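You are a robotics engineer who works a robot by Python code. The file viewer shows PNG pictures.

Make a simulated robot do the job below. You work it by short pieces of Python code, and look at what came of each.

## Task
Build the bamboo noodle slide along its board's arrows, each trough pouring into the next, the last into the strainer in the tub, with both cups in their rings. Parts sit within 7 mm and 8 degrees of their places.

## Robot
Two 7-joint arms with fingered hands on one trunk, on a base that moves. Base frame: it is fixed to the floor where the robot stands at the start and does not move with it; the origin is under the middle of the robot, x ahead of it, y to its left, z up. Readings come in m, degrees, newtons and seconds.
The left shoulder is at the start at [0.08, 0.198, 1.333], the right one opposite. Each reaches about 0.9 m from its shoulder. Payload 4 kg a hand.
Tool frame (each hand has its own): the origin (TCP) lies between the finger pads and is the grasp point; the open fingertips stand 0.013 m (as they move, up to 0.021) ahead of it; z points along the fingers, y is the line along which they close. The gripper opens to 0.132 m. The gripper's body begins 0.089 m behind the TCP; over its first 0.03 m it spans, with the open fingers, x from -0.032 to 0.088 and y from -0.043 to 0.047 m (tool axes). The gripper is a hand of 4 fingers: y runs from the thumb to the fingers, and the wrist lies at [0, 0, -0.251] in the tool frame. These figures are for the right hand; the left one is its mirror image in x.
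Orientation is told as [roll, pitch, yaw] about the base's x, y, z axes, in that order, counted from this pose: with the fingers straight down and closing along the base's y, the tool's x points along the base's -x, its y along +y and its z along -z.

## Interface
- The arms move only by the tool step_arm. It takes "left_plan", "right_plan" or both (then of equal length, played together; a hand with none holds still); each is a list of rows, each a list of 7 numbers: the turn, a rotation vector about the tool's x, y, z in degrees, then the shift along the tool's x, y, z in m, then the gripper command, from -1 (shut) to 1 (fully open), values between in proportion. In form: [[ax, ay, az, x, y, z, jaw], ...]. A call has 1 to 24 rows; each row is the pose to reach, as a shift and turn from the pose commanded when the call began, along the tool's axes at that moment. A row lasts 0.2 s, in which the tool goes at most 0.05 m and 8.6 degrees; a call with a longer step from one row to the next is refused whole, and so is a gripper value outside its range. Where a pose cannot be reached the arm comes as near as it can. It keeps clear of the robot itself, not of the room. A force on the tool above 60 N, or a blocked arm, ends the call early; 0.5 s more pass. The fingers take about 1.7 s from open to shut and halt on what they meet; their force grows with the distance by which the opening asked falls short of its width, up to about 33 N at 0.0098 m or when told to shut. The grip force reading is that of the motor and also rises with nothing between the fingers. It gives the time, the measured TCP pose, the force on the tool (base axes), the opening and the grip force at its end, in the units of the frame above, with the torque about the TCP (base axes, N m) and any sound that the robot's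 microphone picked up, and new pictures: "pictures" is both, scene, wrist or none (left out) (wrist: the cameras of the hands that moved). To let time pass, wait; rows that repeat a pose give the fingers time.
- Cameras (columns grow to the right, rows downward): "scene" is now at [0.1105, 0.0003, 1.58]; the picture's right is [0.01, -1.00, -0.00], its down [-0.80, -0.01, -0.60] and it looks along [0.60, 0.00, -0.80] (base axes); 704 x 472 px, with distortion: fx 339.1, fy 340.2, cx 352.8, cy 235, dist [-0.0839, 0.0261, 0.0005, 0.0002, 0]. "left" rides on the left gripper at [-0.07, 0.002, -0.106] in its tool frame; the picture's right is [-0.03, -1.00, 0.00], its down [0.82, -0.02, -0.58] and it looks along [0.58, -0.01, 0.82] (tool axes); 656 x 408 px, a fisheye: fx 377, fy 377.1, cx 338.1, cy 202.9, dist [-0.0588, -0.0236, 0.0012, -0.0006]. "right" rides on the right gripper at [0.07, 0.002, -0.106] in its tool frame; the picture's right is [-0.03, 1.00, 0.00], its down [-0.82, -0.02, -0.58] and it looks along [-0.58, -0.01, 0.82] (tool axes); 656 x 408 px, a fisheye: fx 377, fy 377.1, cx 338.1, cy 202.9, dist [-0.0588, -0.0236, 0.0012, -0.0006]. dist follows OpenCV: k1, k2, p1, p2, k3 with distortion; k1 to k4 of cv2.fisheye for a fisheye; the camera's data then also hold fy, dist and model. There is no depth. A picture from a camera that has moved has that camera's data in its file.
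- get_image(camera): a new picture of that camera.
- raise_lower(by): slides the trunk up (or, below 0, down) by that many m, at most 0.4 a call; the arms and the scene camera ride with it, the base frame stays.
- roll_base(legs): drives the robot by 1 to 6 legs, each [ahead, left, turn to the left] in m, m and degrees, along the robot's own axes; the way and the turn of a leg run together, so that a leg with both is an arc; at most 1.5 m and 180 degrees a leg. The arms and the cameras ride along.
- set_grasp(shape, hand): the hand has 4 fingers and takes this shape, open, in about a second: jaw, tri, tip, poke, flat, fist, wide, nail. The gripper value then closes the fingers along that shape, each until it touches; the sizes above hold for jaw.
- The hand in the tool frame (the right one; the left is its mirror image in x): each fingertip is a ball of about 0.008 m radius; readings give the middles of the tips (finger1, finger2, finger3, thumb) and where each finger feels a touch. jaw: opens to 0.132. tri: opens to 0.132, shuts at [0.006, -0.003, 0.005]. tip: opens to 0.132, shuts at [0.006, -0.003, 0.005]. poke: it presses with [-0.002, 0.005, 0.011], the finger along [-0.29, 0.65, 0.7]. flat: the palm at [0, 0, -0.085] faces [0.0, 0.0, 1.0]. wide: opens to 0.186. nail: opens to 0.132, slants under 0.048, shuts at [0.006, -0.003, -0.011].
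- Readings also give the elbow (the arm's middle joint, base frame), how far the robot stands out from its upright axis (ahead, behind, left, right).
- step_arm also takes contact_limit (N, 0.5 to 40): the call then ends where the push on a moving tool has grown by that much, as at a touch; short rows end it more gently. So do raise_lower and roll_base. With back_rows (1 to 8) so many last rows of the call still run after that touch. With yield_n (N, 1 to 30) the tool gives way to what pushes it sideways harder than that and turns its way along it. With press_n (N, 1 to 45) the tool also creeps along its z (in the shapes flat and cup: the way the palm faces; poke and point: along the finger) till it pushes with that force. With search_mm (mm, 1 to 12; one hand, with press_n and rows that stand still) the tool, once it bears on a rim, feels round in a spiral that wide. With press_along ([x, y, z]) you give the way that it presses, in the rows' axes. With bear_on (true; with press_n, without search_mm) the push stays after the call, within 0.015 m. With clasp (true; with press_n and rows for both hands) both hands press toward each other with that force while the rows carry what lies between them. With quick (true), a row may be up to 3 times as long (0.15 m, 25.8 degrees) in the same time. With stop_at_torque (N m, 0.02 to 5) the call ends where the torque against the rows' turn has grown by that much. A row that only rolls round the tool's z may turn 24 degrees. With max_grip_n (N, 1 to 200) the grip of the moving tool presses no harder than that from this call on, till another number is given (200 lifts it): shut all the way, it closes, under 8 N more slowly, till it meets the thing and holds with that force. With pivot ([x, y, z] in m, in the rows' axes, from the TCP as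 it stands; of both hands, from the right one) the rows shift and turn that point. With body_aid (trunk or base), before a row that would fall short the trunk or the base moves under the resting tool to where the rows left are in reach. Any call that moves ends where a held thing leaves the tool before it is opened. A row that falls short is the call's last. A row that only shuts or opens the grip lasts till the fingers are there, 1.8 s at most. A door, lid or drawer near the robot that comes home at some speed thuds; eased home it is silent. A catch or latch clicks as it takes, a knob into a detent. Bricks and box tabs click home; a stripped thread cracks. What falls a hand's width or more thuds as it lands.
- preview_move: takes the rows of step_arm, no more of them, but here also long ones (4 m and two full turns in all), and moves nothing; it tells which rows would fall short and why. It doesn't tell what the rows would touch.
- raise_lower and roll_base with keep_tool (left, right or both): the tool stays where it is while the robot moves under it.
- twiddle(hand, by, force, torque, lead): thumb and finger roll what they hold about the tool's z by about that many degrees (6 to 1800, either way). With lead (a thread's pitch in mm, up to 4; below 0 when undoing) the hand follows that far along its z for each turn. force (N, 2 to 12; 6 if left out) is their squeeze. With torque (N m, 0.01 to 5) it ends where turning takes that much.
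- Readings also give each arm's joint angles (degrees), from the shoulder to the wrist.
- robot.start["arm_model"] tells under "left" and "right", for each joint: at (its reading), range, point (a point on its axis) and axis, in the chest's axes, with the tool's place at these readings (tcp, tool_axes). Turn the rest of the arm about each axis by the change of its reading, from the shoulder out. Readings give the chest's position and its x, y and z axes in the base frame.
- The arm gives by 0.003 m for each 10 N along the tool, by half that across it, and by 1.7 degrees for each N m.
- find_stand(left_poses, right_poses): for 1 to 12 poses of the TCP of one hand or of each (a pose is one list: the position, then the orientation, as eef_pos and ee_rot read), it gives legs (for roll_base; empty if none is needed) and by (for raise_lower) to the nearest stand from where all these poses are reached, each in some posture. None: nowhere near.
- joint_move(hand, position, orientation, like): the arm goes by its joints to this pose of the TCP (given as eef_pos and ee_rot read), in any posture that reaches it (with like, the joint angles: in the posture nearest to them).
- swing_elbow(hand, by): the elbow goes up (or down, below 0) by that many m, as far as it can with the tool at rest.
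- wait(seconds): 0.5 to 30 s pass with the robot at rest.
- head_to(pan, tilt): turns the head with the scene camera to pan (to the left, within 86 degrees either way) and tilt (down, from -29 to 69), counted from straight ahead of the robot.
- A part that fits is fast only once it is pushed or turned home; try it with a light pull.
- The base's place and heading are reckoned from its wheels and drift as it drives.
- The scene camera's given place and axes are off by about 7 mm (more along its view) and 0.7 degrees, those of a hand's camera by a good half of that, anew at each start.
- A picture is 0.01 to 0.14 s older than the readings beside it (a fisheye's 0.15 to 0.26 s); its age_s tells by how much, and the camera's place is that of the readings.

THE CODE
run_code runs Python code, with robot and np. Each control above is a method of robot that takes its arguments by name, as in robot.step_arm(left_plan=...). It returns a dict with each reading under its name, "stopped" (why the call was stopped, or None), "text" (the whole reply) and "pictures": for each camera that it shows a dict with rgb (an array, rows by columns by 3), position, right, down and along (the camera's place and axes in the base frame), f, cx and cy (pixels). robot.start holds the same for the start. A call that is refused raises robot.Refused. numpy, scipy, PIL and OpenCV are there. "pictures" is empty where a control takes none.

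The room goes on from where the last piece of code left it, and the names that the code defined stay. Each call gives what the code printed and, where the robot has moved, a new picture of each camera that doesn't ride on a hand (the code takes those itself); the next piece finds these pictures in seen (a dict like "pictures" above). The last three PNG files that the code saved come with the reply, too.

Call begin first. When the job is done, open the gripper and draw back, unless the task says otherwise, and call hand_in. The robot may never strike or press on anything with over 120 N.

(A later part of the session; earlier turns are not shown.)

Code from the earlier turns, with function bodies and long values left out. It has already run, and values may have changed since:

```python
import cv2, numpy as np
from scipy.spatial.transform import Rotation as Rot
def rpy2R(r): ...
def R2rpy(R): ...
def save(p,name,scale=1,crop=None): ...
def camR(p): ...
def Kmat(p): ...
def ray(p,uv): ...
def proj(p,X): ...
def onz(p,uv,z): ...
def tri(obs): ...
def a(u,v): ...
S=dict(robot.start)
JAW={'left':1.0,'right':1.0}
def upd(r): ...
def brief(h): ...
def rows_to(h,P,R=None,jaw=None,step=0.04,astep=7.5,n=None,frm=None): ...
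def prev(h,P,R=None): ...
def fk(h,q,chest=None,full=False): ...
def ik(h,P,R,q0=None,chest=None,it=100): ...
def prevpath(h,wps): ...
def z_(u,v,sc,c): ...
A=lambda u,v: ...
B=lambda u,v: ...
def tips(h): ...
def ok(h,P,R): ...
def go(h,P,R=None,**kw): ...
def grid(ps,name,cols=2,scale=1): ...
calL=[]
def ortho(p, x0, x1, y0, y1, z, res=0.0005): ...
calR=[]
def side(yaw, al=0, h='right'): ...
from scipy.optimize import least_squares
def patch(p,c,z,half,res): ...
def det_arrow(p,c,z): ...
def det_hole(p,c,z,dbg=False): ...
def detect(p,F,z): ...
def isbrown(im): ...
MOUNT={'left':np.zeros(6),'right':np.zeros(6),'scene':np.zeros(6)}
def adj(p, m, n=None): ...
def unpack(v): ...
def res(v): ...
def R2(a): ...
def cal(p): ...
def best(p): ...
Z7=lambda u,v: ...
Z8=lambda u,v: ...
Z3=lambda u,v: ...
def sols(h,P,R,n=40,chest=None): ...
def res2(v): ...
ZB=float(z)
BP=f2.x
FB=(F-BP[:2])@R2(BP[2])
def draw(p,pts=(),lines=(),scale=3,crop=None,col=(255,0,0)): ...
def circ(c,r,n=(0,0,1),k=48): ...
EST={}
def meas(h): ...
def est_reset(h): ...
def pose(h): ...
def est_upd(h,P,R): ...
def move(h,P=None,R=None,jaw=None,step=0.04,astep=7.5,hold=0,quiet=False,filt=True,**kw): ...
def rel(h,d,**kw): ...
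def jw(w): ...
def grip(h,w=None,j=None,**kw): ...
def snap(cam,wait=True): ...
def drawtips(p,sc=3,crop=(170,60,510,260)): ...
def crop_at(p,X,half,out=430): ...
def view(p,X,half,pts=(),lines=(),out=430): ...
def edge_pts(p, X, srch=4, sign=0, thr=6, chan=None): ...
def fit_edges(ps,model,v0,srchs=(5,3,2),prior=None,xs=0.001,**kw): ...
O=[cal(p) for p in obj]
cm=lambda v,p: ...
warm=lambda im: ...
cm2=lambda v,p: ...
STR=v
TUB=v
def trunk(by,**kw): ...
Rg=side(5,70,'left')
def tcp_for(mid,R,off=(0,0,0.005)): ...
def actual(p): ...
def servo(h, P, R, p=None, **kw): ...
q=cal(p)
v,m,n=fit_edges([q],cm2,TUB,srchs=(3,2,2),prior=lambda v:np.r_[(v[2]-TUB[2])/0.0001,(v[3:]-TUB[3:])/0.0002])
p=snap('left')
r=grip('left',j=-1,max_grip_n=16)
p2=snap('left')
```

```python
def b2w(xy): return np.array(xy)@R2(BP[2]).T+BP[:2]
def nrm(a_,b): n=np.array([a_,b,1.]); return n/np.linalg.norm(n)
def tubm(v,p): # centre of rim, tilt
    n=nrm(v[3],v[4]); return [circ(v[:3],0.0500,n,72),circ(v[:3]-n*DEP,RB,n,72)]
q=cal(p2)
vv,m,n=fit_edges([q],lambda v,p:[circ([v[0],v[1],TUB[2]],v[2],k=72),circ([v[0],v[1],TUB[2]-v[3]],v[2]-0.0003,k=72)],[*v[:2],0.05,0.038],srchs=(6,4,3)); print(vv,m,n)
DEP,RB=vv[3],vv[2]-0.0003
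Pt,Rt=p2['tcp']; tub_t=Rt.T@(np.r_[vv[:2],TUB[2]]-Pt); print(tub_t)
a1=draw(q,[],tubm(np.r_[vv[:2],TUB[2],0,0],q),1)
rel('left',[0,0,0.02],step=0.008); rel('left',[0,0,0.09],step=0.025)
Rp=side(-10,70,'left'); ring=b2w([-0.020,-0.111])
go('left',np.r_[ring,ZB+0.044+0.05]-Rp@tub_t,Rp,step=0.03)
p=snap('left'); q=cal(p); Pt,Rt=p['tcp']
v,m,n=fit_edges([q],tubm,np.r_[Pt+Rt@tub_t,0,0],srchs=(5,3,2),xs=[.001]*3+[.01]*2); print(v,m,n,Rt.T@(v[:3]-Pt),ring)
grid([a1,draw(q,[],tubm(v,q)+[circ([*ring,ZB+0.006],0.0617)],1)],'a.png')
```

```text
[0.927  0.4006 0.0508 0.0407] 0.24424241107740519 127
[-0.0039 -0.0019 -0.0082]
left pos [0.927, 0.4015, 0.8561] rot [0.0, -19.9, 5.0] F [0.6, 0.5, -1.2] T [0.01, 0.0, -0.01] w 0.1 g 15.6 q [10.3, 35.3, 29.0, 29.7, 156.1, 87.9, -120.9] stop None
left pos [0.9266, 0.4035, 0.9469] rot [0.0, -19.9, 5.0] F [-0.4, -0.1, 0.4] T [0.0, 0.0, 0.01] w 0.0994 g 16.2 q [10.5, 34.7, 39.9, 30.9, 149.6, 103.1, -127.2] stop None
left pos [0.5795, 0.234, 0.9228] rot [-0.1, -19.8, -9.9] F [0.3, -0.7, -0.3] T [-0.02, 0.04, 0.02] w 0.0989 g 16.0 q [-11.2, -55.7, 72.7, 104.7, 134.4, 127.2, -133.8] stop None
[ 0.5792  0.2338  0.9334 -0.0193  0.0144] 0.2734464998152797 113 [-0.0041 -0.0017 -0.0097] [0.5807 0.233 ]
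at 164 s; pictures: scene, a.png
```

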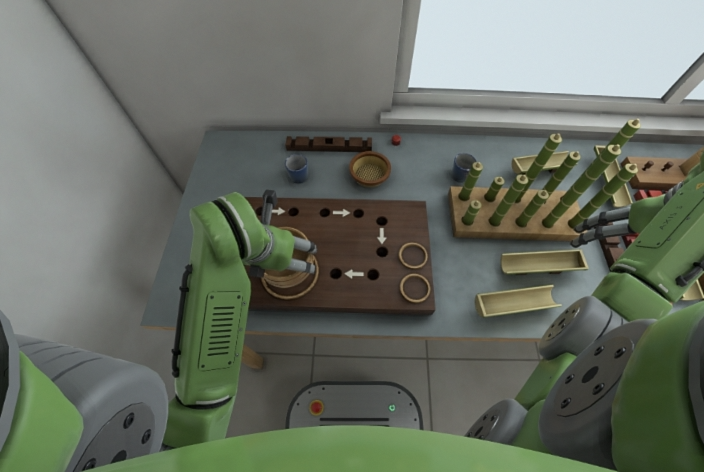

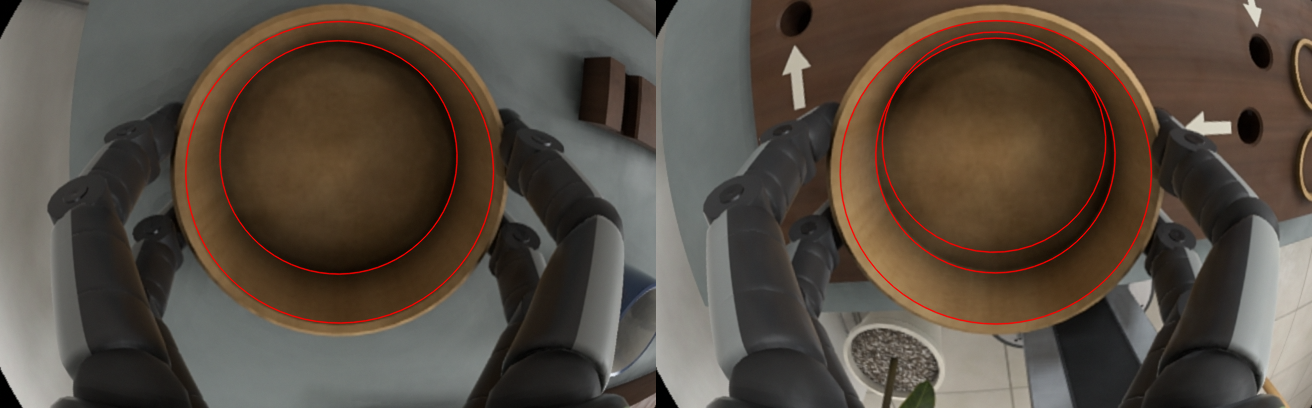

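```python
def Fw(): return b2w(FB)
def locate(p,quiet=False,sp=0.0008,sr=0.12):
    # refine the picture's pose against the board's marks
    q=cal(p); det=detect(q,Fw(),ZB); ks=list(det)
    if len(ks)<2:
        if not quiet: print('locate: only',ks)
        return q
    X=np.c_[Fw()[ks],np.full(len(ks),ZB)]; U=np.array([det[k] for k in ks]); w=np.array([0.6 if k<10 else 0.3 for k in ks])[:,None]
    f=least_squares(lambda n:np.r_[((proj(adj(p,MOUNT[p['cam']],n),X)-U)/w).ravel(),n[:3]/np.radians(sr),n[3:]/sp],np.zeros(6),x_scale=0.001,loss='soft_l1',f_scale=2)
    p['n']=f.x
    if not quiet: print('locate',ks,'rot',np.degrees(f.x[:3]).round(2),'mm',(f.x[3:]*1000).round(1),'rms',np.std(f.fun).round(2))
    return adj(p,MOUNT[p['cam']],f.x)
q=locate(p); Pt,Rt=q['tcp']
v,m,n=fit_edges([q],tubm,v,srchs=(3,2),xs=[.001]*3+[.01]*2); bot=v[:3]-nrm(*v[3:])*0.044; print(bot,ring)
rel('left',[*(ring-bot[:2]),ZB+0.014-bot[2]],step=0.015,filt=False)
r=rel('left',[0,0,-0.019],step=0.002,contact_limit=4)
p=snap('left'); q=locate(p); Pt,Rt=q['tcp']; print(brief('left'))
v,m,n=fit_edges([q],tubm,np.r_[Pt+Rt@tub_t,0,0],srchs=(5,3,2),xs=[.001]*3+[.01]*2); print(v,m,n,'bottom z',v[2]-0.044-ZB)
s=snap('scene'); save(s,'a.png',5,(220,210,380,330))
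```

```text
locate [1, 7, 8, 10] rot [-0.05 -0.02  0.01] mm [ 0.5 -1.4 -0.1] rms 0.63
[0.5805 0.2319 0.8893] [0.5807 0.233 ]
left pos [0.5812, 0.2362, 0.8837] rot [-0.1, -19.8, -9.9] F [-0.7, 0.0, -1.1] T [0.01, 0.01, 0.02] w 0.0989 g 16.2 q [-10.9, -52.5, 64.9, 105.6, 138.1, 121.4, -130.5] stop None
left pos [0.5811, 0.2363, 0.872] rot [0.0, -19.7, -10.0] F [-0.8, -0.3, 1.4] T [0.04, 0.07, -0.02] w 0.0989 g 15.9 q [-10.7, -51.2, 62.5, 106.2, 138.4, 120.8, -130.4] stop stopped in row 9 (left hand): the force on the tool changed by as much as was asked; the commanded pose now lies on the row's line, as far along as the tool got
locate [8, 10, 14] rot [-0.03 -0.    0.09] mm [ 0.6 -0.2 -0.1] rms 0.44
left pos [0.5811, 0.2364, 0.872] rot [0.0, -19.7, -10.0] F [-0.5, -0.2, 1.7] T [0.05, 0.09, -0.01] w 0.0989 g 16.0 q [-10.7, -51.2, 62.5, 106.2, 138.4, 120.8, -130.4] stop None
[ 0.5811  0.2347  0.8843 -0.0076  0.0162] 0.27081187508192306 112 bottom z 0.002588143303111412
at 169 s; pictures: scene, a.png
```

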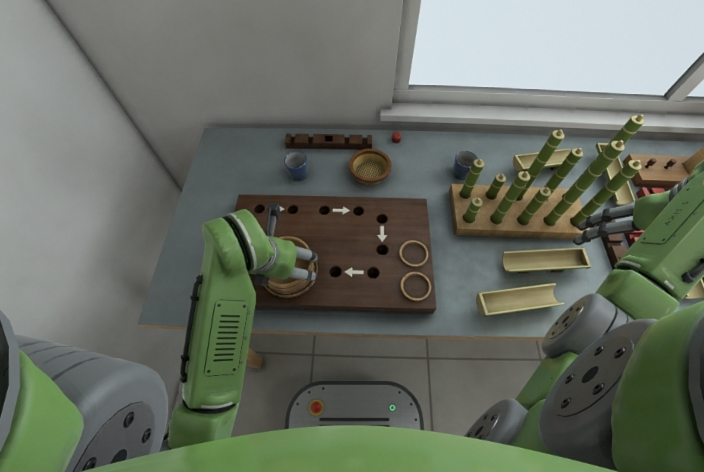

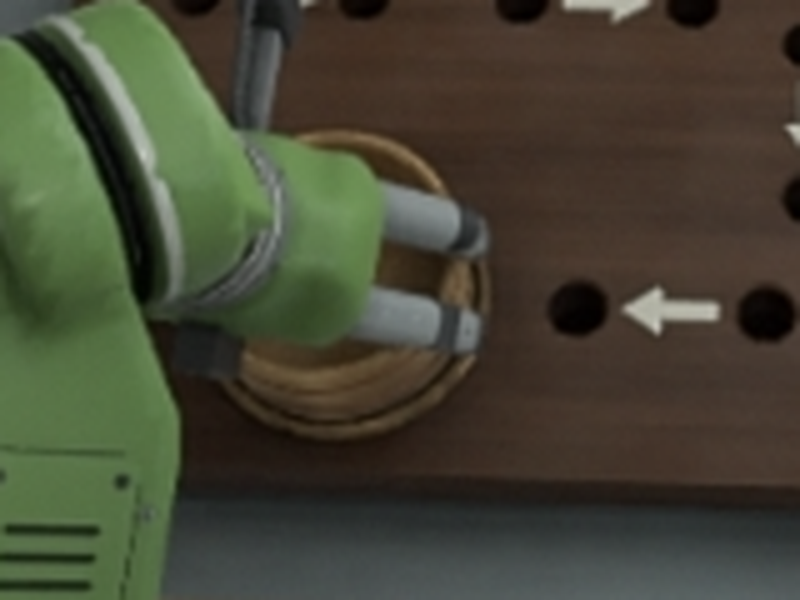

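```python
grip('left',j=1); rel('left',[0,0,0.03],step=0.015); rel('left',[0.02,0,0.08])
p=snap('left'); q=locate(p)
v,m,n=fit_edges([q],cm2,[*ring,ZB+0.044,0.0552,0.05],srchs=(3,2,2),prior=lambda v:np.r_[(v[3:]-[0.0552,0.05])/0.0001]); print(v,m,n,ring); TUB2=v
save(draw(q,[v[:3]],cm2(v,q),2),'a.png')
```

```text
left pos [0.5792, 0.237, 0.9032] rot [-0.3, -19.8, -9.9] F [-0.1, -0.7, 0.5] T [0.0, -0.01, 0.03] w 0.1316 g 0.0 q [-10.9, -53.0, 68.2, 106.4, 134.6, 127.1, -134.0] stop None
left pos [0.6005, 0.2366, 0.983] rot [-0.3, -19.7, -10.0] F [-0.7, -0.3, -0.1] T [-0.04, 0.01, -0.01] w 0.1316 g 0.1 q [-9.9, -52.3, 86.8, 97.0, 121.9, 145.6, -148.0] stop None
locate [0, 1, 7, 9, 10, 13] rot [-0.02 -0.05 -0.06] mm [ 1.5 -0.9 -0.5] rms 0.65
[0.5813 0.2341 0.8833 0.0552 0.05  ] 0.1313640519084218 142 [0.5807 0.233 ]
at 173 s; pictures: scene, a.png
```

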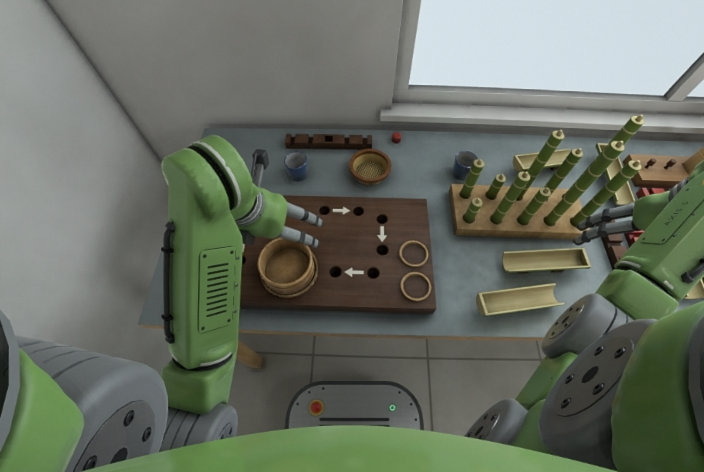

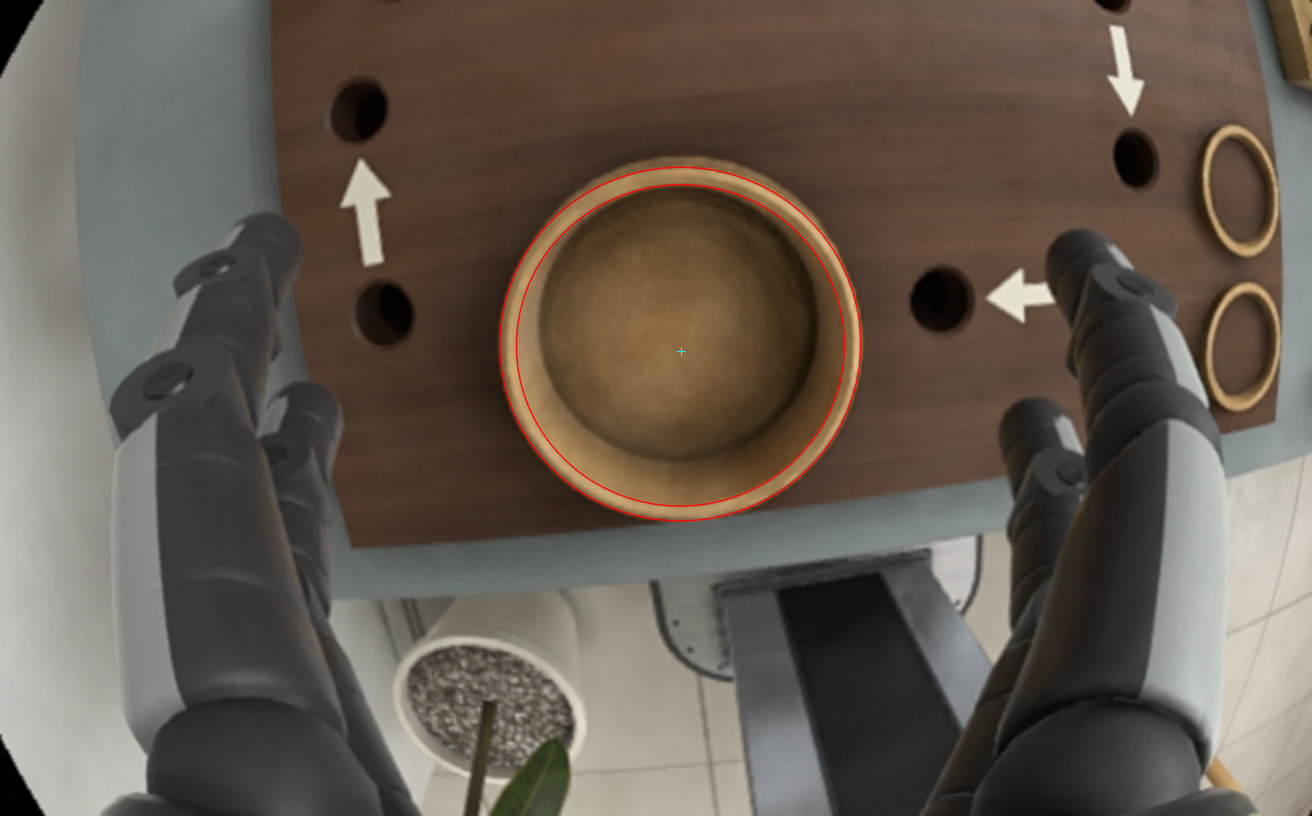

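```python
go('left',[0.72,0.36,1.0],side(10,70,'left'))
go('left',[0.68,0.53,1.02],side(30,70,'left'))
trunk(0.13)
go('right',[0.63,-0.28,1.08],[0,0,-20])
go('right',[0.66,-0.08,1.08],[0,0,0])
go('right',[0.72,0.04,1.0],[0,-10,10])
p=snap('right'); q=locate(p); pS1=p
go('right',[0.80,0.05,1.13],[0,0,10])
save(view(q,STR[:3],0.08,[],cm2(STR,q),900),'a.png')
```

```text
left pos [0.7222, 0.3594, 1.0] rot [0.3, -20.3, 9.9] F [-0.7, 0.1, 0.1] T [0.0, 0.01, 0.01] w 0.1316 g 0.2 q [7.9, -20.8, 84.5, 66.8, 122.9, 142.5, -144.1] stop None
left pos [0.6775, 0.5314, 1.0196] rot [0.1, -20.3, 30.0] F [-0.9, -0.3, -0.7] T [0.02, -0.03, 0.02] w 0.1316 g 0.1 q [30.9, -15.8, 86.8, 60.4, 123.0, 144.3, -147.7] stop None
chest [0.1974, 0.0982, 1.3916] None
right pos [0.6285, -0.2801, 1.0807] rot [0.0, 0.3, -20.2] F [0.6, -0.1, 0.1] T [0.0, 0.02, -0.01] w 0.1309 g 0.1 q [26.9, -21.0, 94.8, 44.2, 105.5, 164.4, 8.3] stop None
NOT OK right [0.66, -0.08, 1.08] right hand would fall short: row 2, 3, 4, 5 (row 2: joint 3, 6 at its end (1 is at the shoulder); short by 0.022 m and 2.0 degrees; another posture of the arm reaches the last pose; with body_aid the robot looks for a place from which the rows are in reach)
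Traceback (most recent call last):
  File "code33", line 6, in <module>
    go('right',[0.66,-0.08,1.08],[0,0,0])
    ~~^^^^^^^^^^^^^^^^^^^^^^^^^^^^^^^^^^^
  File "code11", line 16, in go
    raise RuntimeError('unreachable')
RuntimeError: unreachable
at 181 s; pictures: scene
```

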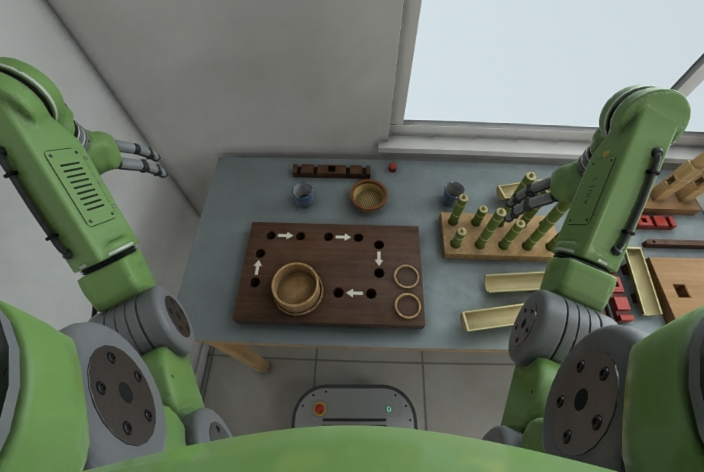

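```python
def hand_spheres(h,w):
    sx=1 if h=='right' else -1; Sx=[]
    t=w/2+0.008
    for x in(-.018,.018):
        for s_ in(-1,1):
            kn=0.040+0.2*t
            for y,z,r in[(t,.005,.008),(t+.25*(max(kn,t)-t)+.002,-.008,.010),(t+.6*(max(kn,t)-t),-.022,.011),(max(kn,t*.85),-.04,.012),(max(kn*.9,t*.7),-.06,.012),(.035,-.08,.013)]: Sx.append((x,s_*y,z,r))
    for y in(-.018,.018):
        for z in(-.115,-.14): Sx.append((0,y,z,.034))
    Sx+=[(sx*.07,.002,-.11,.022),(sx*.045,0,-.125,.02),(0,0,-.18,.045),(0,0,-.215,.05),(0,0,-.251,.055)]
    return np.array(Sx)
OBS={}  # name -> (a,b,r) capsules
def segd(X,a_,b):
    ab=b-a_; t=np.clip((X-a_)@ab/max(ab@ab,1e-12),0,1); return np.linalg.norm(X-a_-t[:,None]*ab,axis=1)
def clear(h,P,R,w=None,skip=(),extra=None,q=None):
    if w is None: w=(JAW[h]+1)*0.066
    Sx=hand_spheres(h,w)
    if extra is not None: Sx=np.r_[Sx,extra]
    X=Sx[:,:3]@R.T+P; r=Sx[:,3]
    if q is not None:
        _,_,pts,_=fk(h,q,full=True)
        for i,j,rr in((3,5,0.055),(2,3,0.06)):
            for t in np.linspace(0,1,7): X=np.r_[X,[pts[i]*(1-t)+pts[j]*t]]; r=np.r_[r,rr]
    best_=(9,None)
    for k,(a_,b,rr) in OBS.items():
        if k in skip: continue
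        d=segd(X,np.array(a_),np.array(b))-r-rr; i=d.argmin()
        if d[i]<best_[0]: best_=(round(float(d[i]),4),k,int(i))
    return best_
def pathclear(h,P,R,w=None,skip=(),extra=None,frm=None):
    p0,Rc=frm or pose(h); rv=Rot.from_matrix(Rc.T@R).as_rotvec(); n=int(max(2,np.linalg.norm(P-p0)/0.01,np.degrees(np.linalg.norm(rv))/3)); out=[]; q=None
    for t in np.linspace(0,1,n+1):
        Pt=p0+t*(np.array(P)-p0); Rt=Rc@Rot.from_rotvec(rv*t).as_matrix(); q,e=ik(h,Pt,Rt,q,it=20)
        out.append(clear(h,Pt,Rt,w,skip,extra,q))
    return min(out,key=lambda o:o[0])
EXTRA={'left':None,'right':None}
def go(h,P,R=None,skip=(),margin=0.006,**kw):
    if R is None: R=pose(h)[1]
    if np.array(R).shape==(3,): R=rpy2R(R)
    P=np.array(P,float); c=pathclear(h,P,R,max(JAW[h],kw.get('jaw',-1))*0.066+0.066 if EXTRA[h] is None else S[h+'_width'],skip,EXTRA[h])
    if c[0]<margin: raise RuntimeError(f'too close {c}')
    if not ok(h,P,R): raise RuntimeError('unreachable')
    if not kw.get('quiet'): print('clear',c,end=' ')
    r=move(h,P,R,**kw)
    if r['stopped'] and 'contact_limit' not in kw: raise RuntimeError(r['stopped'])
    return r
c7,c8,c3=best(calR[0]),best(calR[1]),best(calL[2])
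print('F1 top',tri([(c7,Z7(1358,330)),(c8,Z8(1194,427)),(c3,Z3(975,497))]))
print('B1 top',tri([(c8,Z8(1193,803)),(c3,Z3(1355,689))]))
print('F1 base',tri([(c7,Z7(1262,204)),(c8,Z8(1159,259)),(c3,Z3(972,262))]))
print('corner',tri([(c7,Z7(1365,98)),(c8,Z8(1289,150)),(c3,Z3(839,152))]))
print('corner bottom',tri([(c7,Z7(1312,58)),(c8,Z8(1265,96)),(c3,Z3(848,66))]))
ZR=0.833
pb=np.r_[onz(c7,[Z7(1262,204),Z7(1040,227),Z7(793,253),Z7(544,283),Z7(300,315),Z7(1033,442),Z7(360,521)],ZR),onz(c8,[Z8(1159,259),Z8(894,264),Z8(630,272),Z8(393,282),Z8(1140,478),Z8(668,490),Z8(445,488)],ZR)][:,:2]
ij=np.array([(0,0),(0,1),(0,2),(0,3),(0,4),(1,1),(1,4),(0,0),(0,1),(0,2),(0,3),(1,0),(1,2),(1,3)])
f=least_squares(lambda v:((ij*[v[3],-v[4]])@R2(v[2]).T+v[:2]-pb).ravel(),[.71,-.17,0,.07,.064]); RK=f.x; print(RK,np.abs(f.fun).max())
LV={'F1':1,'F2':3,'F3':2,'F4':5,'F5':4,'B1':2,'B2':1,'B3':4,'B4':3,'B5':5}
def rackxy(k): return (np.array([k[0]=='B',int(k[1])-1])*[RK[3],-RK[4]])@R2(RK[2]).T+RK[:2]
def ptop(k): return ZR+0.020+0.045*LV[k]
for k in LV: OBS[k]=([*rackxy(k),ZR],[*rackxy(k),ptop(k)+0.004],0.0115)
OBS['tub']=([*TUB2[:2],ZB-0.1],[*TUB2[:2],ZB+0.005],0.062)
OBS['cupA']=([0.873,0.242,0.8],[0.873,0.242,0.84],0.033); OBS['cupB']=([0.88,-0.19,0.8],[0.88,-0.19,0.84],0.033)
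go('right',[0.64,-0.20,1.05],[0,-8,-10])
go('right',[0.67,-0.06,1.04],[0,-8,0])
go('right',[0.72,0.04,0.98],[0,-20,10])
p=snap('right'); q=locate(p); pS1=p
save(view(q,STR[:3],0.08,[],cm2(STR,q),900),'a.png')
```

```text
F1 top (array([ 0.7129, -0.1748,  0.8975]), [[-0.3, 1.2], [0.5, -1.0], [-0.4, -0.0]])
B1 top (array([ 0.7835, -0.1775,  0.9434]), [[0.1, -0.4], [0.2, 0.3]])
F1 base (array([ 0.7132, -0.1743,  0.832 ]), [[-0.2, 0.5], [0.3, -0.5], [-0.1, 0.1]])
corner (array([ 0.6845, -0.143 ,  0.8321]), [[-0.2, 0.3], [0.4, -0.4], [-0.0, 0.1]])
corner bottom (array([ 0.6853, -0.1442,  0.8014]), [[0.8, 0.1], [-1.0, -0.3], [0.2, -0.1]])
[ 0.7128 -0.1749 -0.0458  0.0704  0.0647] 0.0014637671488828552
clear (0.0623, 'F4', 1) right pos [0.6399, -0.1981, 1.0508] rot [-0.1, -8.4, -9.9] F [0.2, 0.0, 0.4] T [0.02, 0.01, -0.01] w 0.1309 g 0.1 q [15.4, -31.6, 82.0, 72.0, 118.0, 151.1, 21.6] stop None
clear (0.0536, 'F2', 0) right pos [0.6708, -0.0614, 1.0408] rot [0.2, -8.0, -0.3] F [0.1, 0.9, -0.2] T [0.03, 0.0, 0.03] w 0.1309 g 0.2 q [-6.0, -24.8, 76.2, 69.9, 118.0, 149.4, 34.2] stop None
clear (0.0971, 'F2', 0) right pos [0.7201, 0.0377, 0.9827] rot [-0.2, -19.9, 10.2] F [-0.1, -0.5, 0.4] T [0.03, -0.04, 0.01] w 0.1309 g 0.1 q [-19.1, -14.2, 52.5, 77.7, 136.8, 118.7, 57.5] stop None
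locate [2, 3, 4, 5, 11, 12] rot [ 0.02 -0.04  0.  ] mm [0.7 0.5 0.4] rms 0.61
at 185 s; pictures: scene, a.png
```

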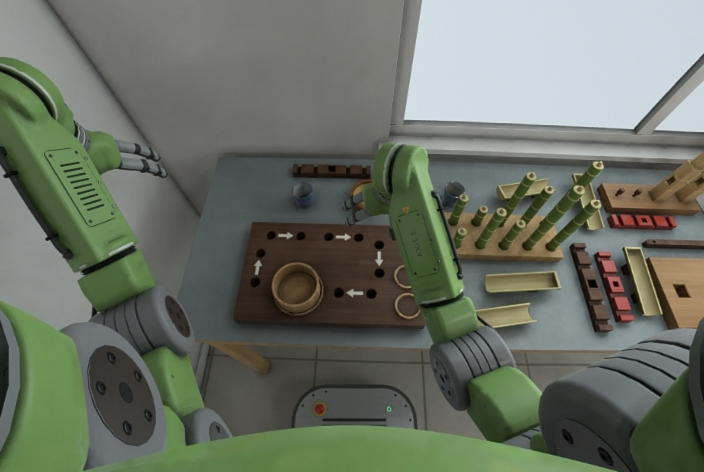

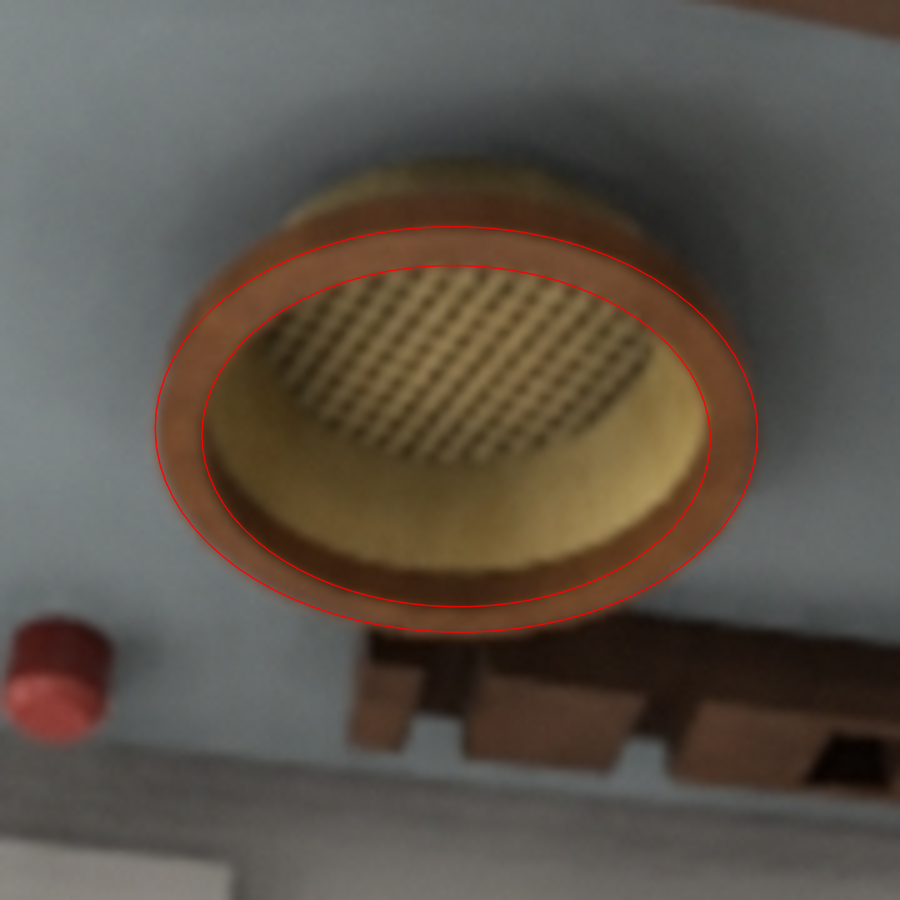

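```python
def strm(v,p): return [circ(v[:3],v[3],k=72),circ(v[:3],v[4],k=72),circ(v[:3]-[0,0,v[5]],v[4],k=72)]
v,m,n=fit_edges([q,O[2],best(calR[8])],strm,np.r_[STR,0.009],srchs=(2,2)); print(v,m,n); STR=v
ZR=0.832
go('right',[0.78,0.05,1.13],[0,0,10])
trunk(-0.19)
Rs=rpy2R([0,0,10])
go('right',[*STR[:2],0.885],Rs)
p=snap('right'); q=cal(p)
v,m,n=fit_edges([q],strm,STR,srchs=(4,3,2),prior=lambda v:np.r_[(v[2:]-STR[2:])/0.0001]); print(v,m,n,p['tcp'][0])
save(draw(q,[v[:3]],strm(v,q),2),'a.png')
print(ok('right',[*STR[:2],0.836],Rs))
prevpath('right',[([0.85,0.05,0.94],Rs),([0.70,0.15,0.95],Rs),([0.581,0.234,0.94],rpy2R([0,0,25])),([0.581,0.234,0.89],rpy2R([0,0,25]))])
```

```text
[0.8737 0.052  0.8365 0.0537 0.0453 0.0093] 0.3635926647079508 554
clear (0.1351, 'F1', 12) right pos [0.7803, 0.0499, 1.131] rot [0.1, 0.1, 10.4] F [0.2, 0.0, -0.5] T [0.0, -0.02, 0.0] w 0.1309 g 0.0 q [-16.6, 23.4, 66.9, 25.3, 114.0, 155.0, 29.9] stop None
chest [0.1969, 0.0997, 1.216] None
clear (0.0799, 'cupA', 6) right pos [0.874, 0.0499, 0.8845] rot [0.0, 0.3, 9.9] F [-0.6, 0.6, 0.0] T [0.01, 0.0, 0.0] w 0.1309 g 0.1 q [-14.3, 55.9, 20.2, 25.2, 135.1, 126.8, 49.2] stop None
[0.8744 0.0527 0.8365 0.0538 0.0455 0.0093] 0.28670843834762644 204 [0.8758 0.0496 0.8836]
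True
every row is in reach
at 191 s; pictures: scene, a.png
```

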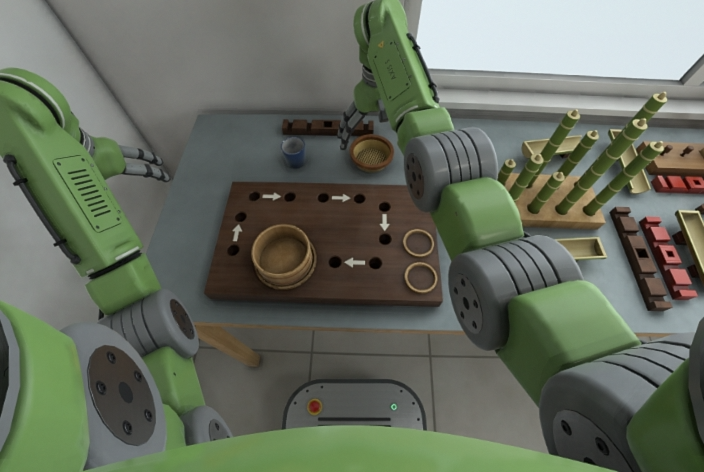

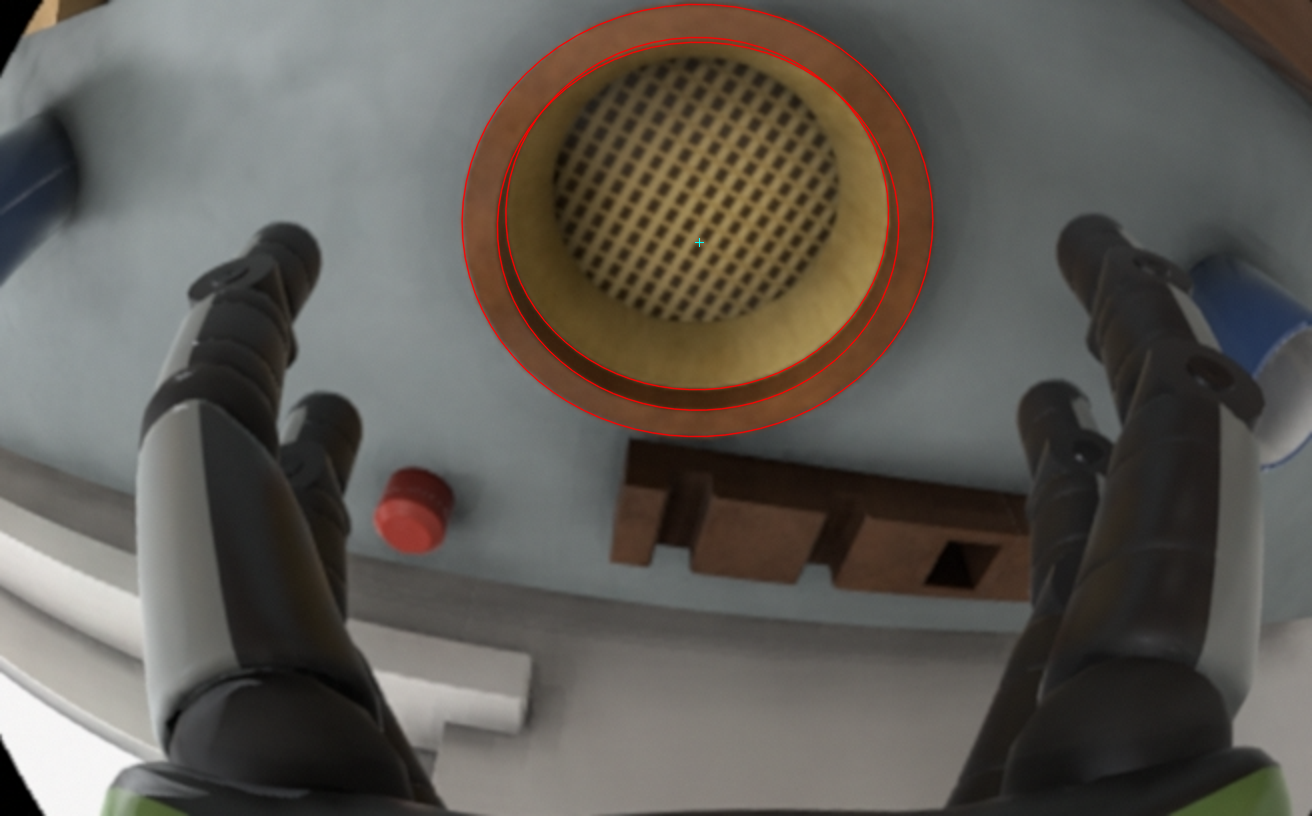

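```python
def touch(h,r): 
    for l in r['text'].split('\n'):
        if l.startswith(h+'_touch') or l.startswith(h+'_fingertips') or 'sound' in l or 'heard' in l: print(l)
servo('right',[*v[:2],0.837],Rs,p,step=0.01,contact_limit=6)
p=snap('right'); print(p['tcp'][0])
r=grip('right',j=-1,max_grip_n=14); print(brief('right')); touch('right',r)
p2=snap('right'); q=cal(p2)
v,m,n=fit_edges([q],strm,v,srchs=(6,4,2),prior=lambda v:np.r_[(v[3:]-STR[3:])/0.0001]); print(v,m,n)
Pt,Rt=p2['tcp']; str_t=Rt.T@(v[:3]-Pt); print(str_t)
r=rel('right',[0,0,0.015],step=0.005); touch('right',r)
p3=snap('right'); grid([p2,p3],'a.png')
```

```text
right pos [0.8699, 0.0554, 0.8374] rot [-0.3, -0.3, 9.9] F [-0.2, -1.0, 0.2] T [0.0, 0.01, 0.02] w 0.1309 g 0.1 q [-14.9, 53.9, 15.1, 28.3, 139.1, 119.6, 54.0] stop None
[0.8721 0.0541 0.837 ]
right pos [0.8699, 0.0554, 0.8372] rot [-0.3, -0.2, 9.9] F [0.2, 0.2, -0.4] T [-0.01, -0.01, 0.0] w 0.0975 g 14.1 q [-14.9, 53.9, 15.0, 28.2, 139.2, 119.5, 54.0] stop None
right_fingertips: [[0.0179, 0.0552, 0.0047], [-0.018, 0.057, 0.0065], [-0.018, -0.0554, 0.0052], [0.0186, -0.0557, 0.0061]]
right_touch: [[0.0171, 0.0504, 0.0055], [-0.0173, 0.0524, 0.0064], [-0.0169, -0.0504, 0.0043], [0.0161, -0.0499, 0.0043]]
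[0.8732 0.0554 0.8379 0.0537 0.0453 0.0094] 0.31438344828844034 178
[-0.0012  0.0012 -0.0009]
right pos [0.8711, 0.055, 0.8515] rot [-0.3, -0.2, 9.9] F [-0.1, 0.5, -0.9] T [0.0, -0.02, 0.02] w 0.0952 g 13.9 q [-14.8, 53.6, 17.2, 28.2, 137.6, 122.2, 52.4] stop None
right_fingertips: [[0.0179, 0.0552, 0.0047], [-0.018, 0.057, 0.0065], [-0.018, -0.0554, 0.0052], [0.0187, -0.0544, 0.0065]]
right_touch: [[0.0171, 0.0499, 0.005], [-0.0174, 0.0523, 0.0059], [-0.0174, -0.0503, 0.0049], [0.0152, -0.0503, 0.0051]]
at 199 s; pictures: scene, a.png
```

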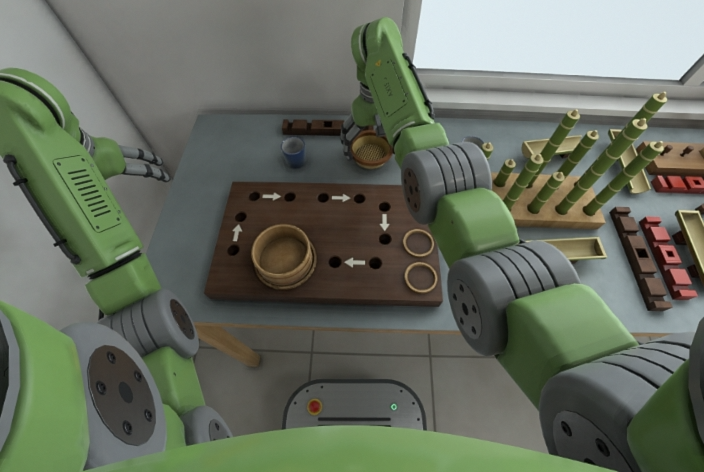

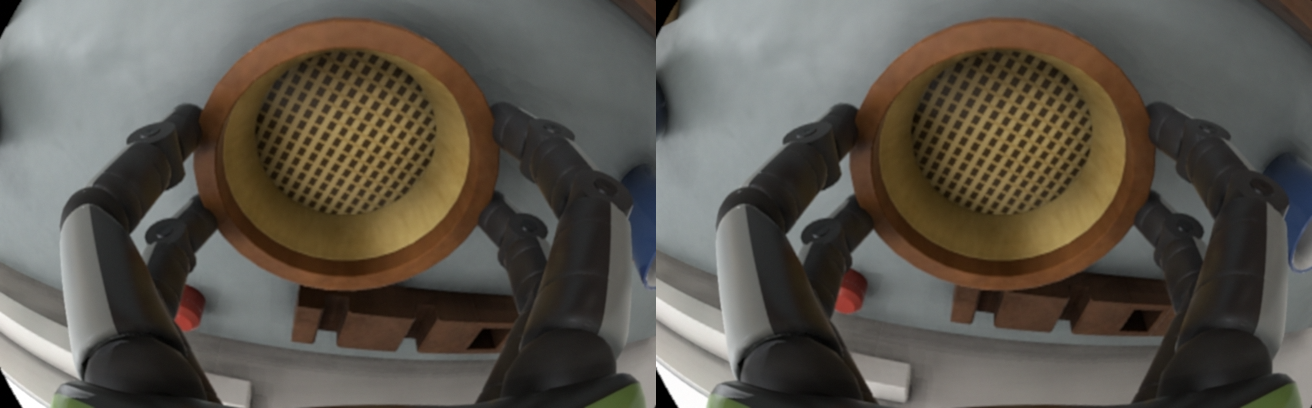

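```python
go('right',[0.86,0.055,0.94],Rs,step=0.02)
go('right',[0.72,0.14,0.95],rpy2R([0,0,15]),step=0.03)
Rs2=rpy2R([0,0,25])
go('right',np.r_[TUB2[:2],0.94]-Rs2@str_t,Rs2,step=0.03)
p=snap('right'); q=locate(p); Pt,Rt=q['tcp']
v,m,n=fit_edges([q],strm,np.r_[Pt+Rt@str_t,STR[3:]],srchs=(5,3,2),prior=lambda v:np.r_[(v[3:]-STR[3:])/0.0001]); print(v,m,n,Rt.T@(v[:3]-Pt),TUB2)
save(draw(q,[],strm(v,q)+cm2(TUB2,q),2),'a.png')
```

```text
clear (0.1081, 'cupA', 9) right pos [0.8595, 0.0544, 0.9408] rot [-0.3, -0.3, 9.9] F [-1.0, 0.6, -0.1] T [-0.01, -0.01, 0.01] w 0.0951 g 14.3 q [-15.1, 50.8, 33.3, 25.2, 125.9, 139.9, 41.0] stop None
clear (0.1109, 'tub', 19) right pos [0.7186, 0.1416, 0.9498] rot [0.0, 0.0, 14.8] F [-0.6, -0.3, 0.0] T [0.01, 0.05, 0.01] w 0.0952 g 14.3 q [-28.8, 15.1, 75.9, 24.0, 115.4, 153.2, 39.1] stop None
clear (0.0231, 'tub', 18) right pos [0.5817, 0.2331, 0.9388] rot [-0.1, 0.0, 24.9] F [0.1, 0.1, -0.2] T [-0.01, 0.01, 0.01] w 0.0952 g 13.9 q [-47.7, -3.1, 88.8, 30.7, 111.9, 157.2, 44.6] stop None
locate [2, 6, 7, 9, 13] rot [-0.    0.02  0.08] mm [-0.2  0.2  0.2] rms 0.6
[0.5829 0.2343 0.9398 0.0537 0.0453 0.0097] 0.3611292518378916 171 [-0.0015  0.0012 -0.0009] [0.5813 0.2341 0.8833 0.0552 0.05  ]
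at 205 s; pictures: scene, a.png
```

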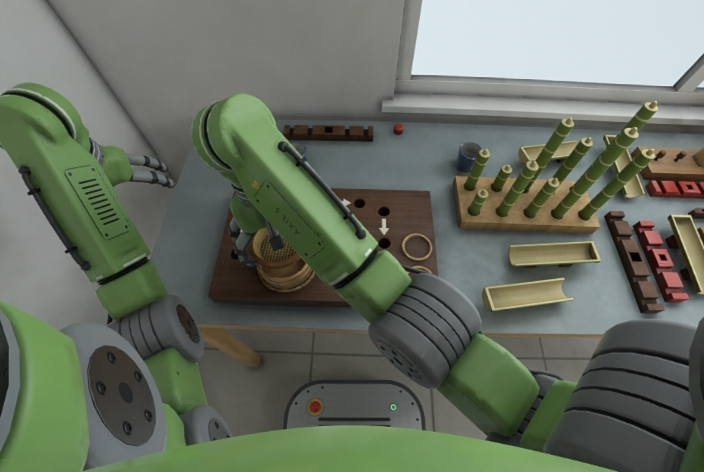

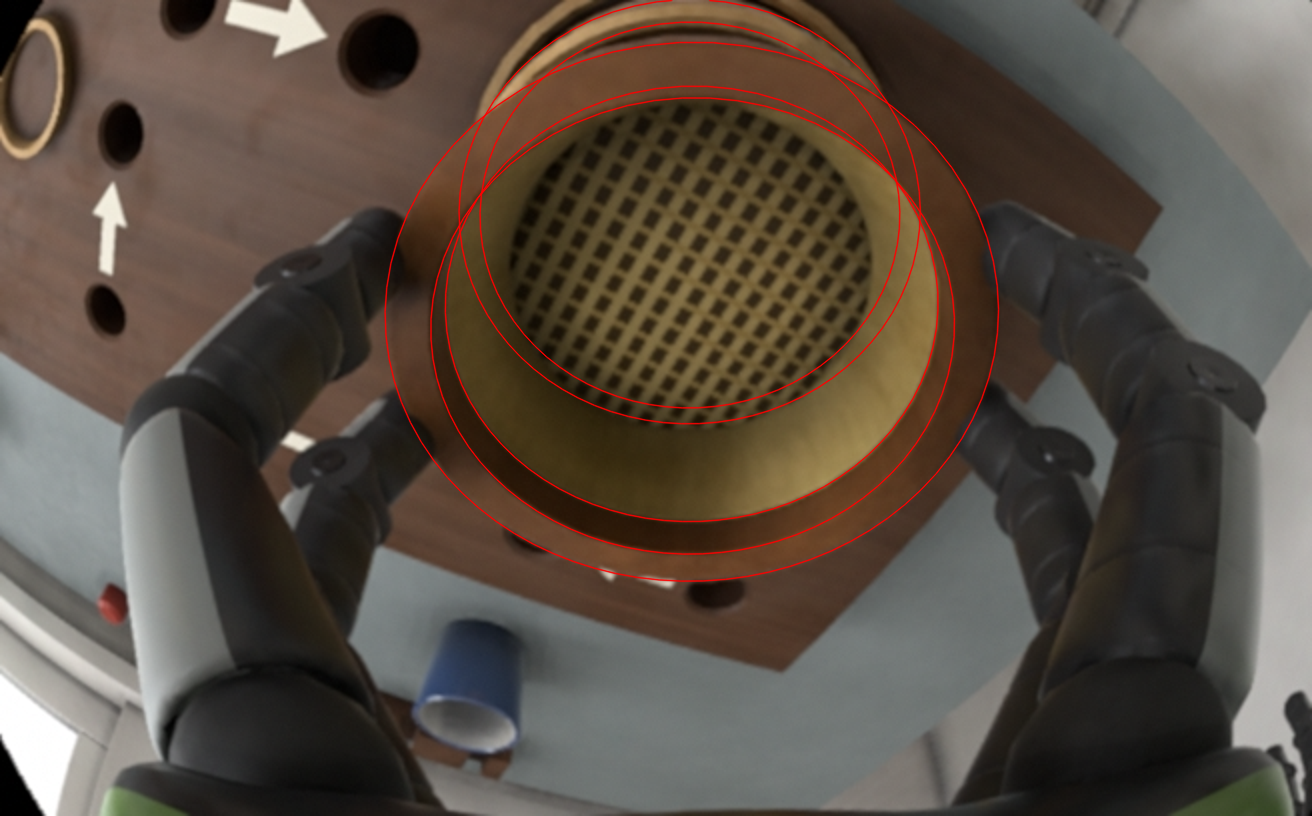

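```python
rel('right',[*(TUB2[:2]-v[:2]),0.92-v[2]],step=0.015,filt=False)
r=rel('right',[0,0,-0.034],step=0.002,contact_limit=3); touch('right',r)
p=snap('right'); q=locate(p); Pt,Rt=q['tcp']
v,m,n=fit_edges([q],strm,np.r_[Pt+Rt@str_t,STR[3:]],srchs=(5,3,2),prior=lambda v:np.r_[(v[3:]-STR[3:])/0.0001]); print(v,m,n,Rt.T@(v[:3]-Pt),brief('right'))
save(draw(q,[],strm(v,q),2),'a.png')
```

```text
right pos [0.5785, 0.2324, 0.9188] rot [0.0, 0.0, 24.9] F [-0.7, 0.4, 0.2] T [0.0, 0.0, 0.02] w 0.0952 g 13.8 q [-47.8, -4.9, 85.0, 35.4, 114.0, 154.9, 46.7] stop None
right pos [0.5791, 0.2329, 0.893] rot [-0.1, 0.0, 24.9] F [0.3, -0.1, -0.5] T [-0.03, -0.04, 0.04] w 0.0947 g 14.2 q [-47.8, -5.4, 79.4, 40.4, 116.9, 151.5, 49.6] stop stopped in row 16 (right hand): the force on the tool changed by as much as was asked; the commanded pose now lies on the row's line, as far along as the tool got
right_fingertips: [[0.0179, 0.0552, 0.0047], [-0.018, 0.057, 0.0065], [-0.018, -0.0554, 0.0052], [0.0182, -0.0538, 0.0059]]
right_touch: [[0.0166, 0.0502, 0.0049], [-0.0181, 0.0523, 0.0058], [-0.0166, -0.0506, 0.0049], [0.0155, -0.0498, 0.0052]]
locate [1, 2, 3, 6, 7, 9, 10, 11, 13, 14] rot [-0.06  0.03  0.12] mm [ 0.6 -1.2 -0.2] rms 1.0
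[0.5799 0.2328 0.8953 0.0537 0.0449 0.0094] 0.297246634528799 159 [-0.0011  0.0012 -0.0017] right pos [0.5789, 0.2328, 0.8931] rot [-0.1, 0.0, 24.9] F [0.2, 0.1, 0.3] T [0.01, 0.03, -0.04] w 0.095 g 14.1 q [-47.8, -5.5, 79.4, 40.4, 116.9, 151.5, 49.6] stop None
at 210 s; pictures: scene, a.png
```

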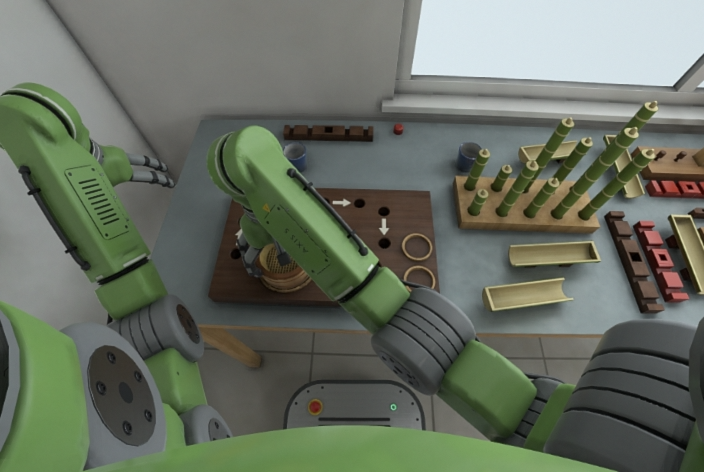

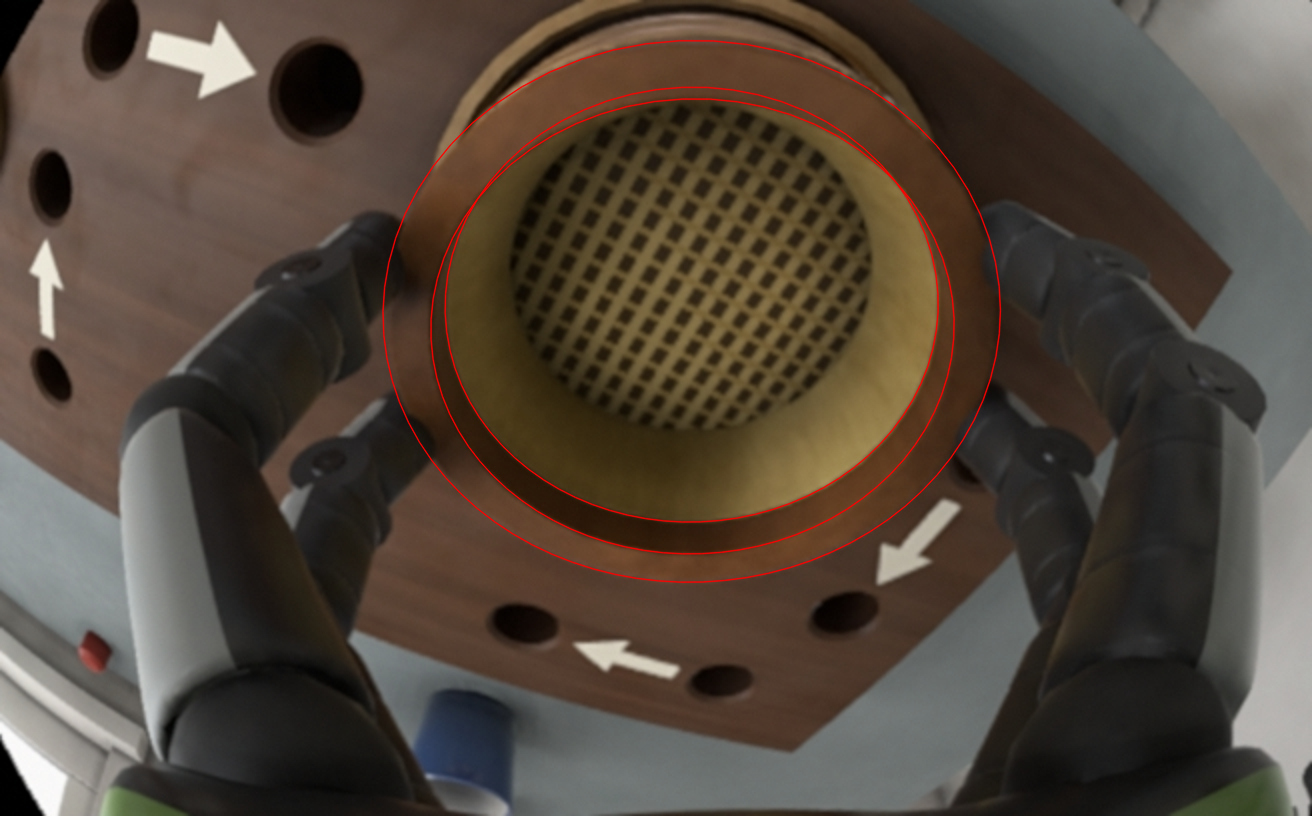

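```python
grip('right',j=0.9); rel('right',[0,0,0.05],step=0.015)
p=snap('right'); q=locate(p)
v,m,n=fit_edges([q],strm,v,srchs=(5,3,2),prior=lambda v:np.r_[(v[3:]-STR[3:])/0.0001]); print('strainer',v,m,n); STR2=v
a1=draw(q,[],strm(v,q),1)
OBS['tub']=([*TUB2[:2],ZB-0.1],[*TUB2[:2],ZB+0.012],0.066)
go('right',[0.68,0.10,0.96],[0,-10,10])
trunk(0.1)
go('right',[0.66,-0.08,1.0],[0,-10,0],jaw=0)
go('right',[0.61,-0.25,0.99],[0,-8,-15])
go('right',[0.55,-0.43,1.0],[0,-5,-40])
save(a1,'a.png',2)
```

```text
right pos [0.5784, 0.233, 0.9421] rot [0.0, 0.0, 24.9] F [0.0, 0.2, -0.1] T [0.03, -0.01, 0.02] w 0.1246 g 0.1 q [-47.7, -3.6, 89.5, 30.9, 110.7, 158.7, 43.3] stop None
locate [0, 1, 2, 3, 6, 7, 9, 10, 11, 13] rot [-0.03  0.04  0.14] mm [-0.1 -0.4 -0. ] rms 0.76
strainer [0.5807 0.233  0.8947 0.0537 0.0453 0.0093] 0.25950716162271525 182
clear (0.0194, 'tub', 18) right pos [0.6812, 0.1012, 0.9594] rot [0.1, -10.2, 9.9] F [0.3, -0.5, 0.3] T [-0.04, 0.0, -0.02] w 0.1246 g 0.0 q [-28.2, -12.3, 89.3, 47.2, 113.3, 151.9, 42.9] stop None
chest [0.1974, 0.0995, 1.3295] None
clear (0.0736, 'F2', 1) right pos [0.6585, -0.0803, 0.9993] rot [0.0, -9.6, 0.3] F [0.0, -0.3, 0.9] T [-0.01, 0.04, 0.01] w 0.0675 g 0.1 q [-3.3, -33.4, 87.6, 68.0, 119.7, 147.6, 32.5] stop None
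clear (0.0497, 'F2', 0) right pos [0.6095, -0.249, 0.9889] rot [0.0, -8.1, -15.1] F [0.1, 0.5, 1.0] T [0.04, -0.01, 0.03] w 0.0661 g 0.1 q [24.7, -36.9, 88.4, 69.9, 120.0, 149.6, 19.2] stop None
clear (0.0559, 'F2', 6) right pos [0.5519, -0.4309, 1.0003] rot [-0.1, -5.0, -39.8] F [0.0, -0.2, 0.7] T [0.02, 0.02, 0.0] w 0.0661 g 0.0 q [50.3, -14.7, 84.0, 50.1, 117.5, 152.0, 16.2] stop None
at 223 s; pictures: scene, a.png
```

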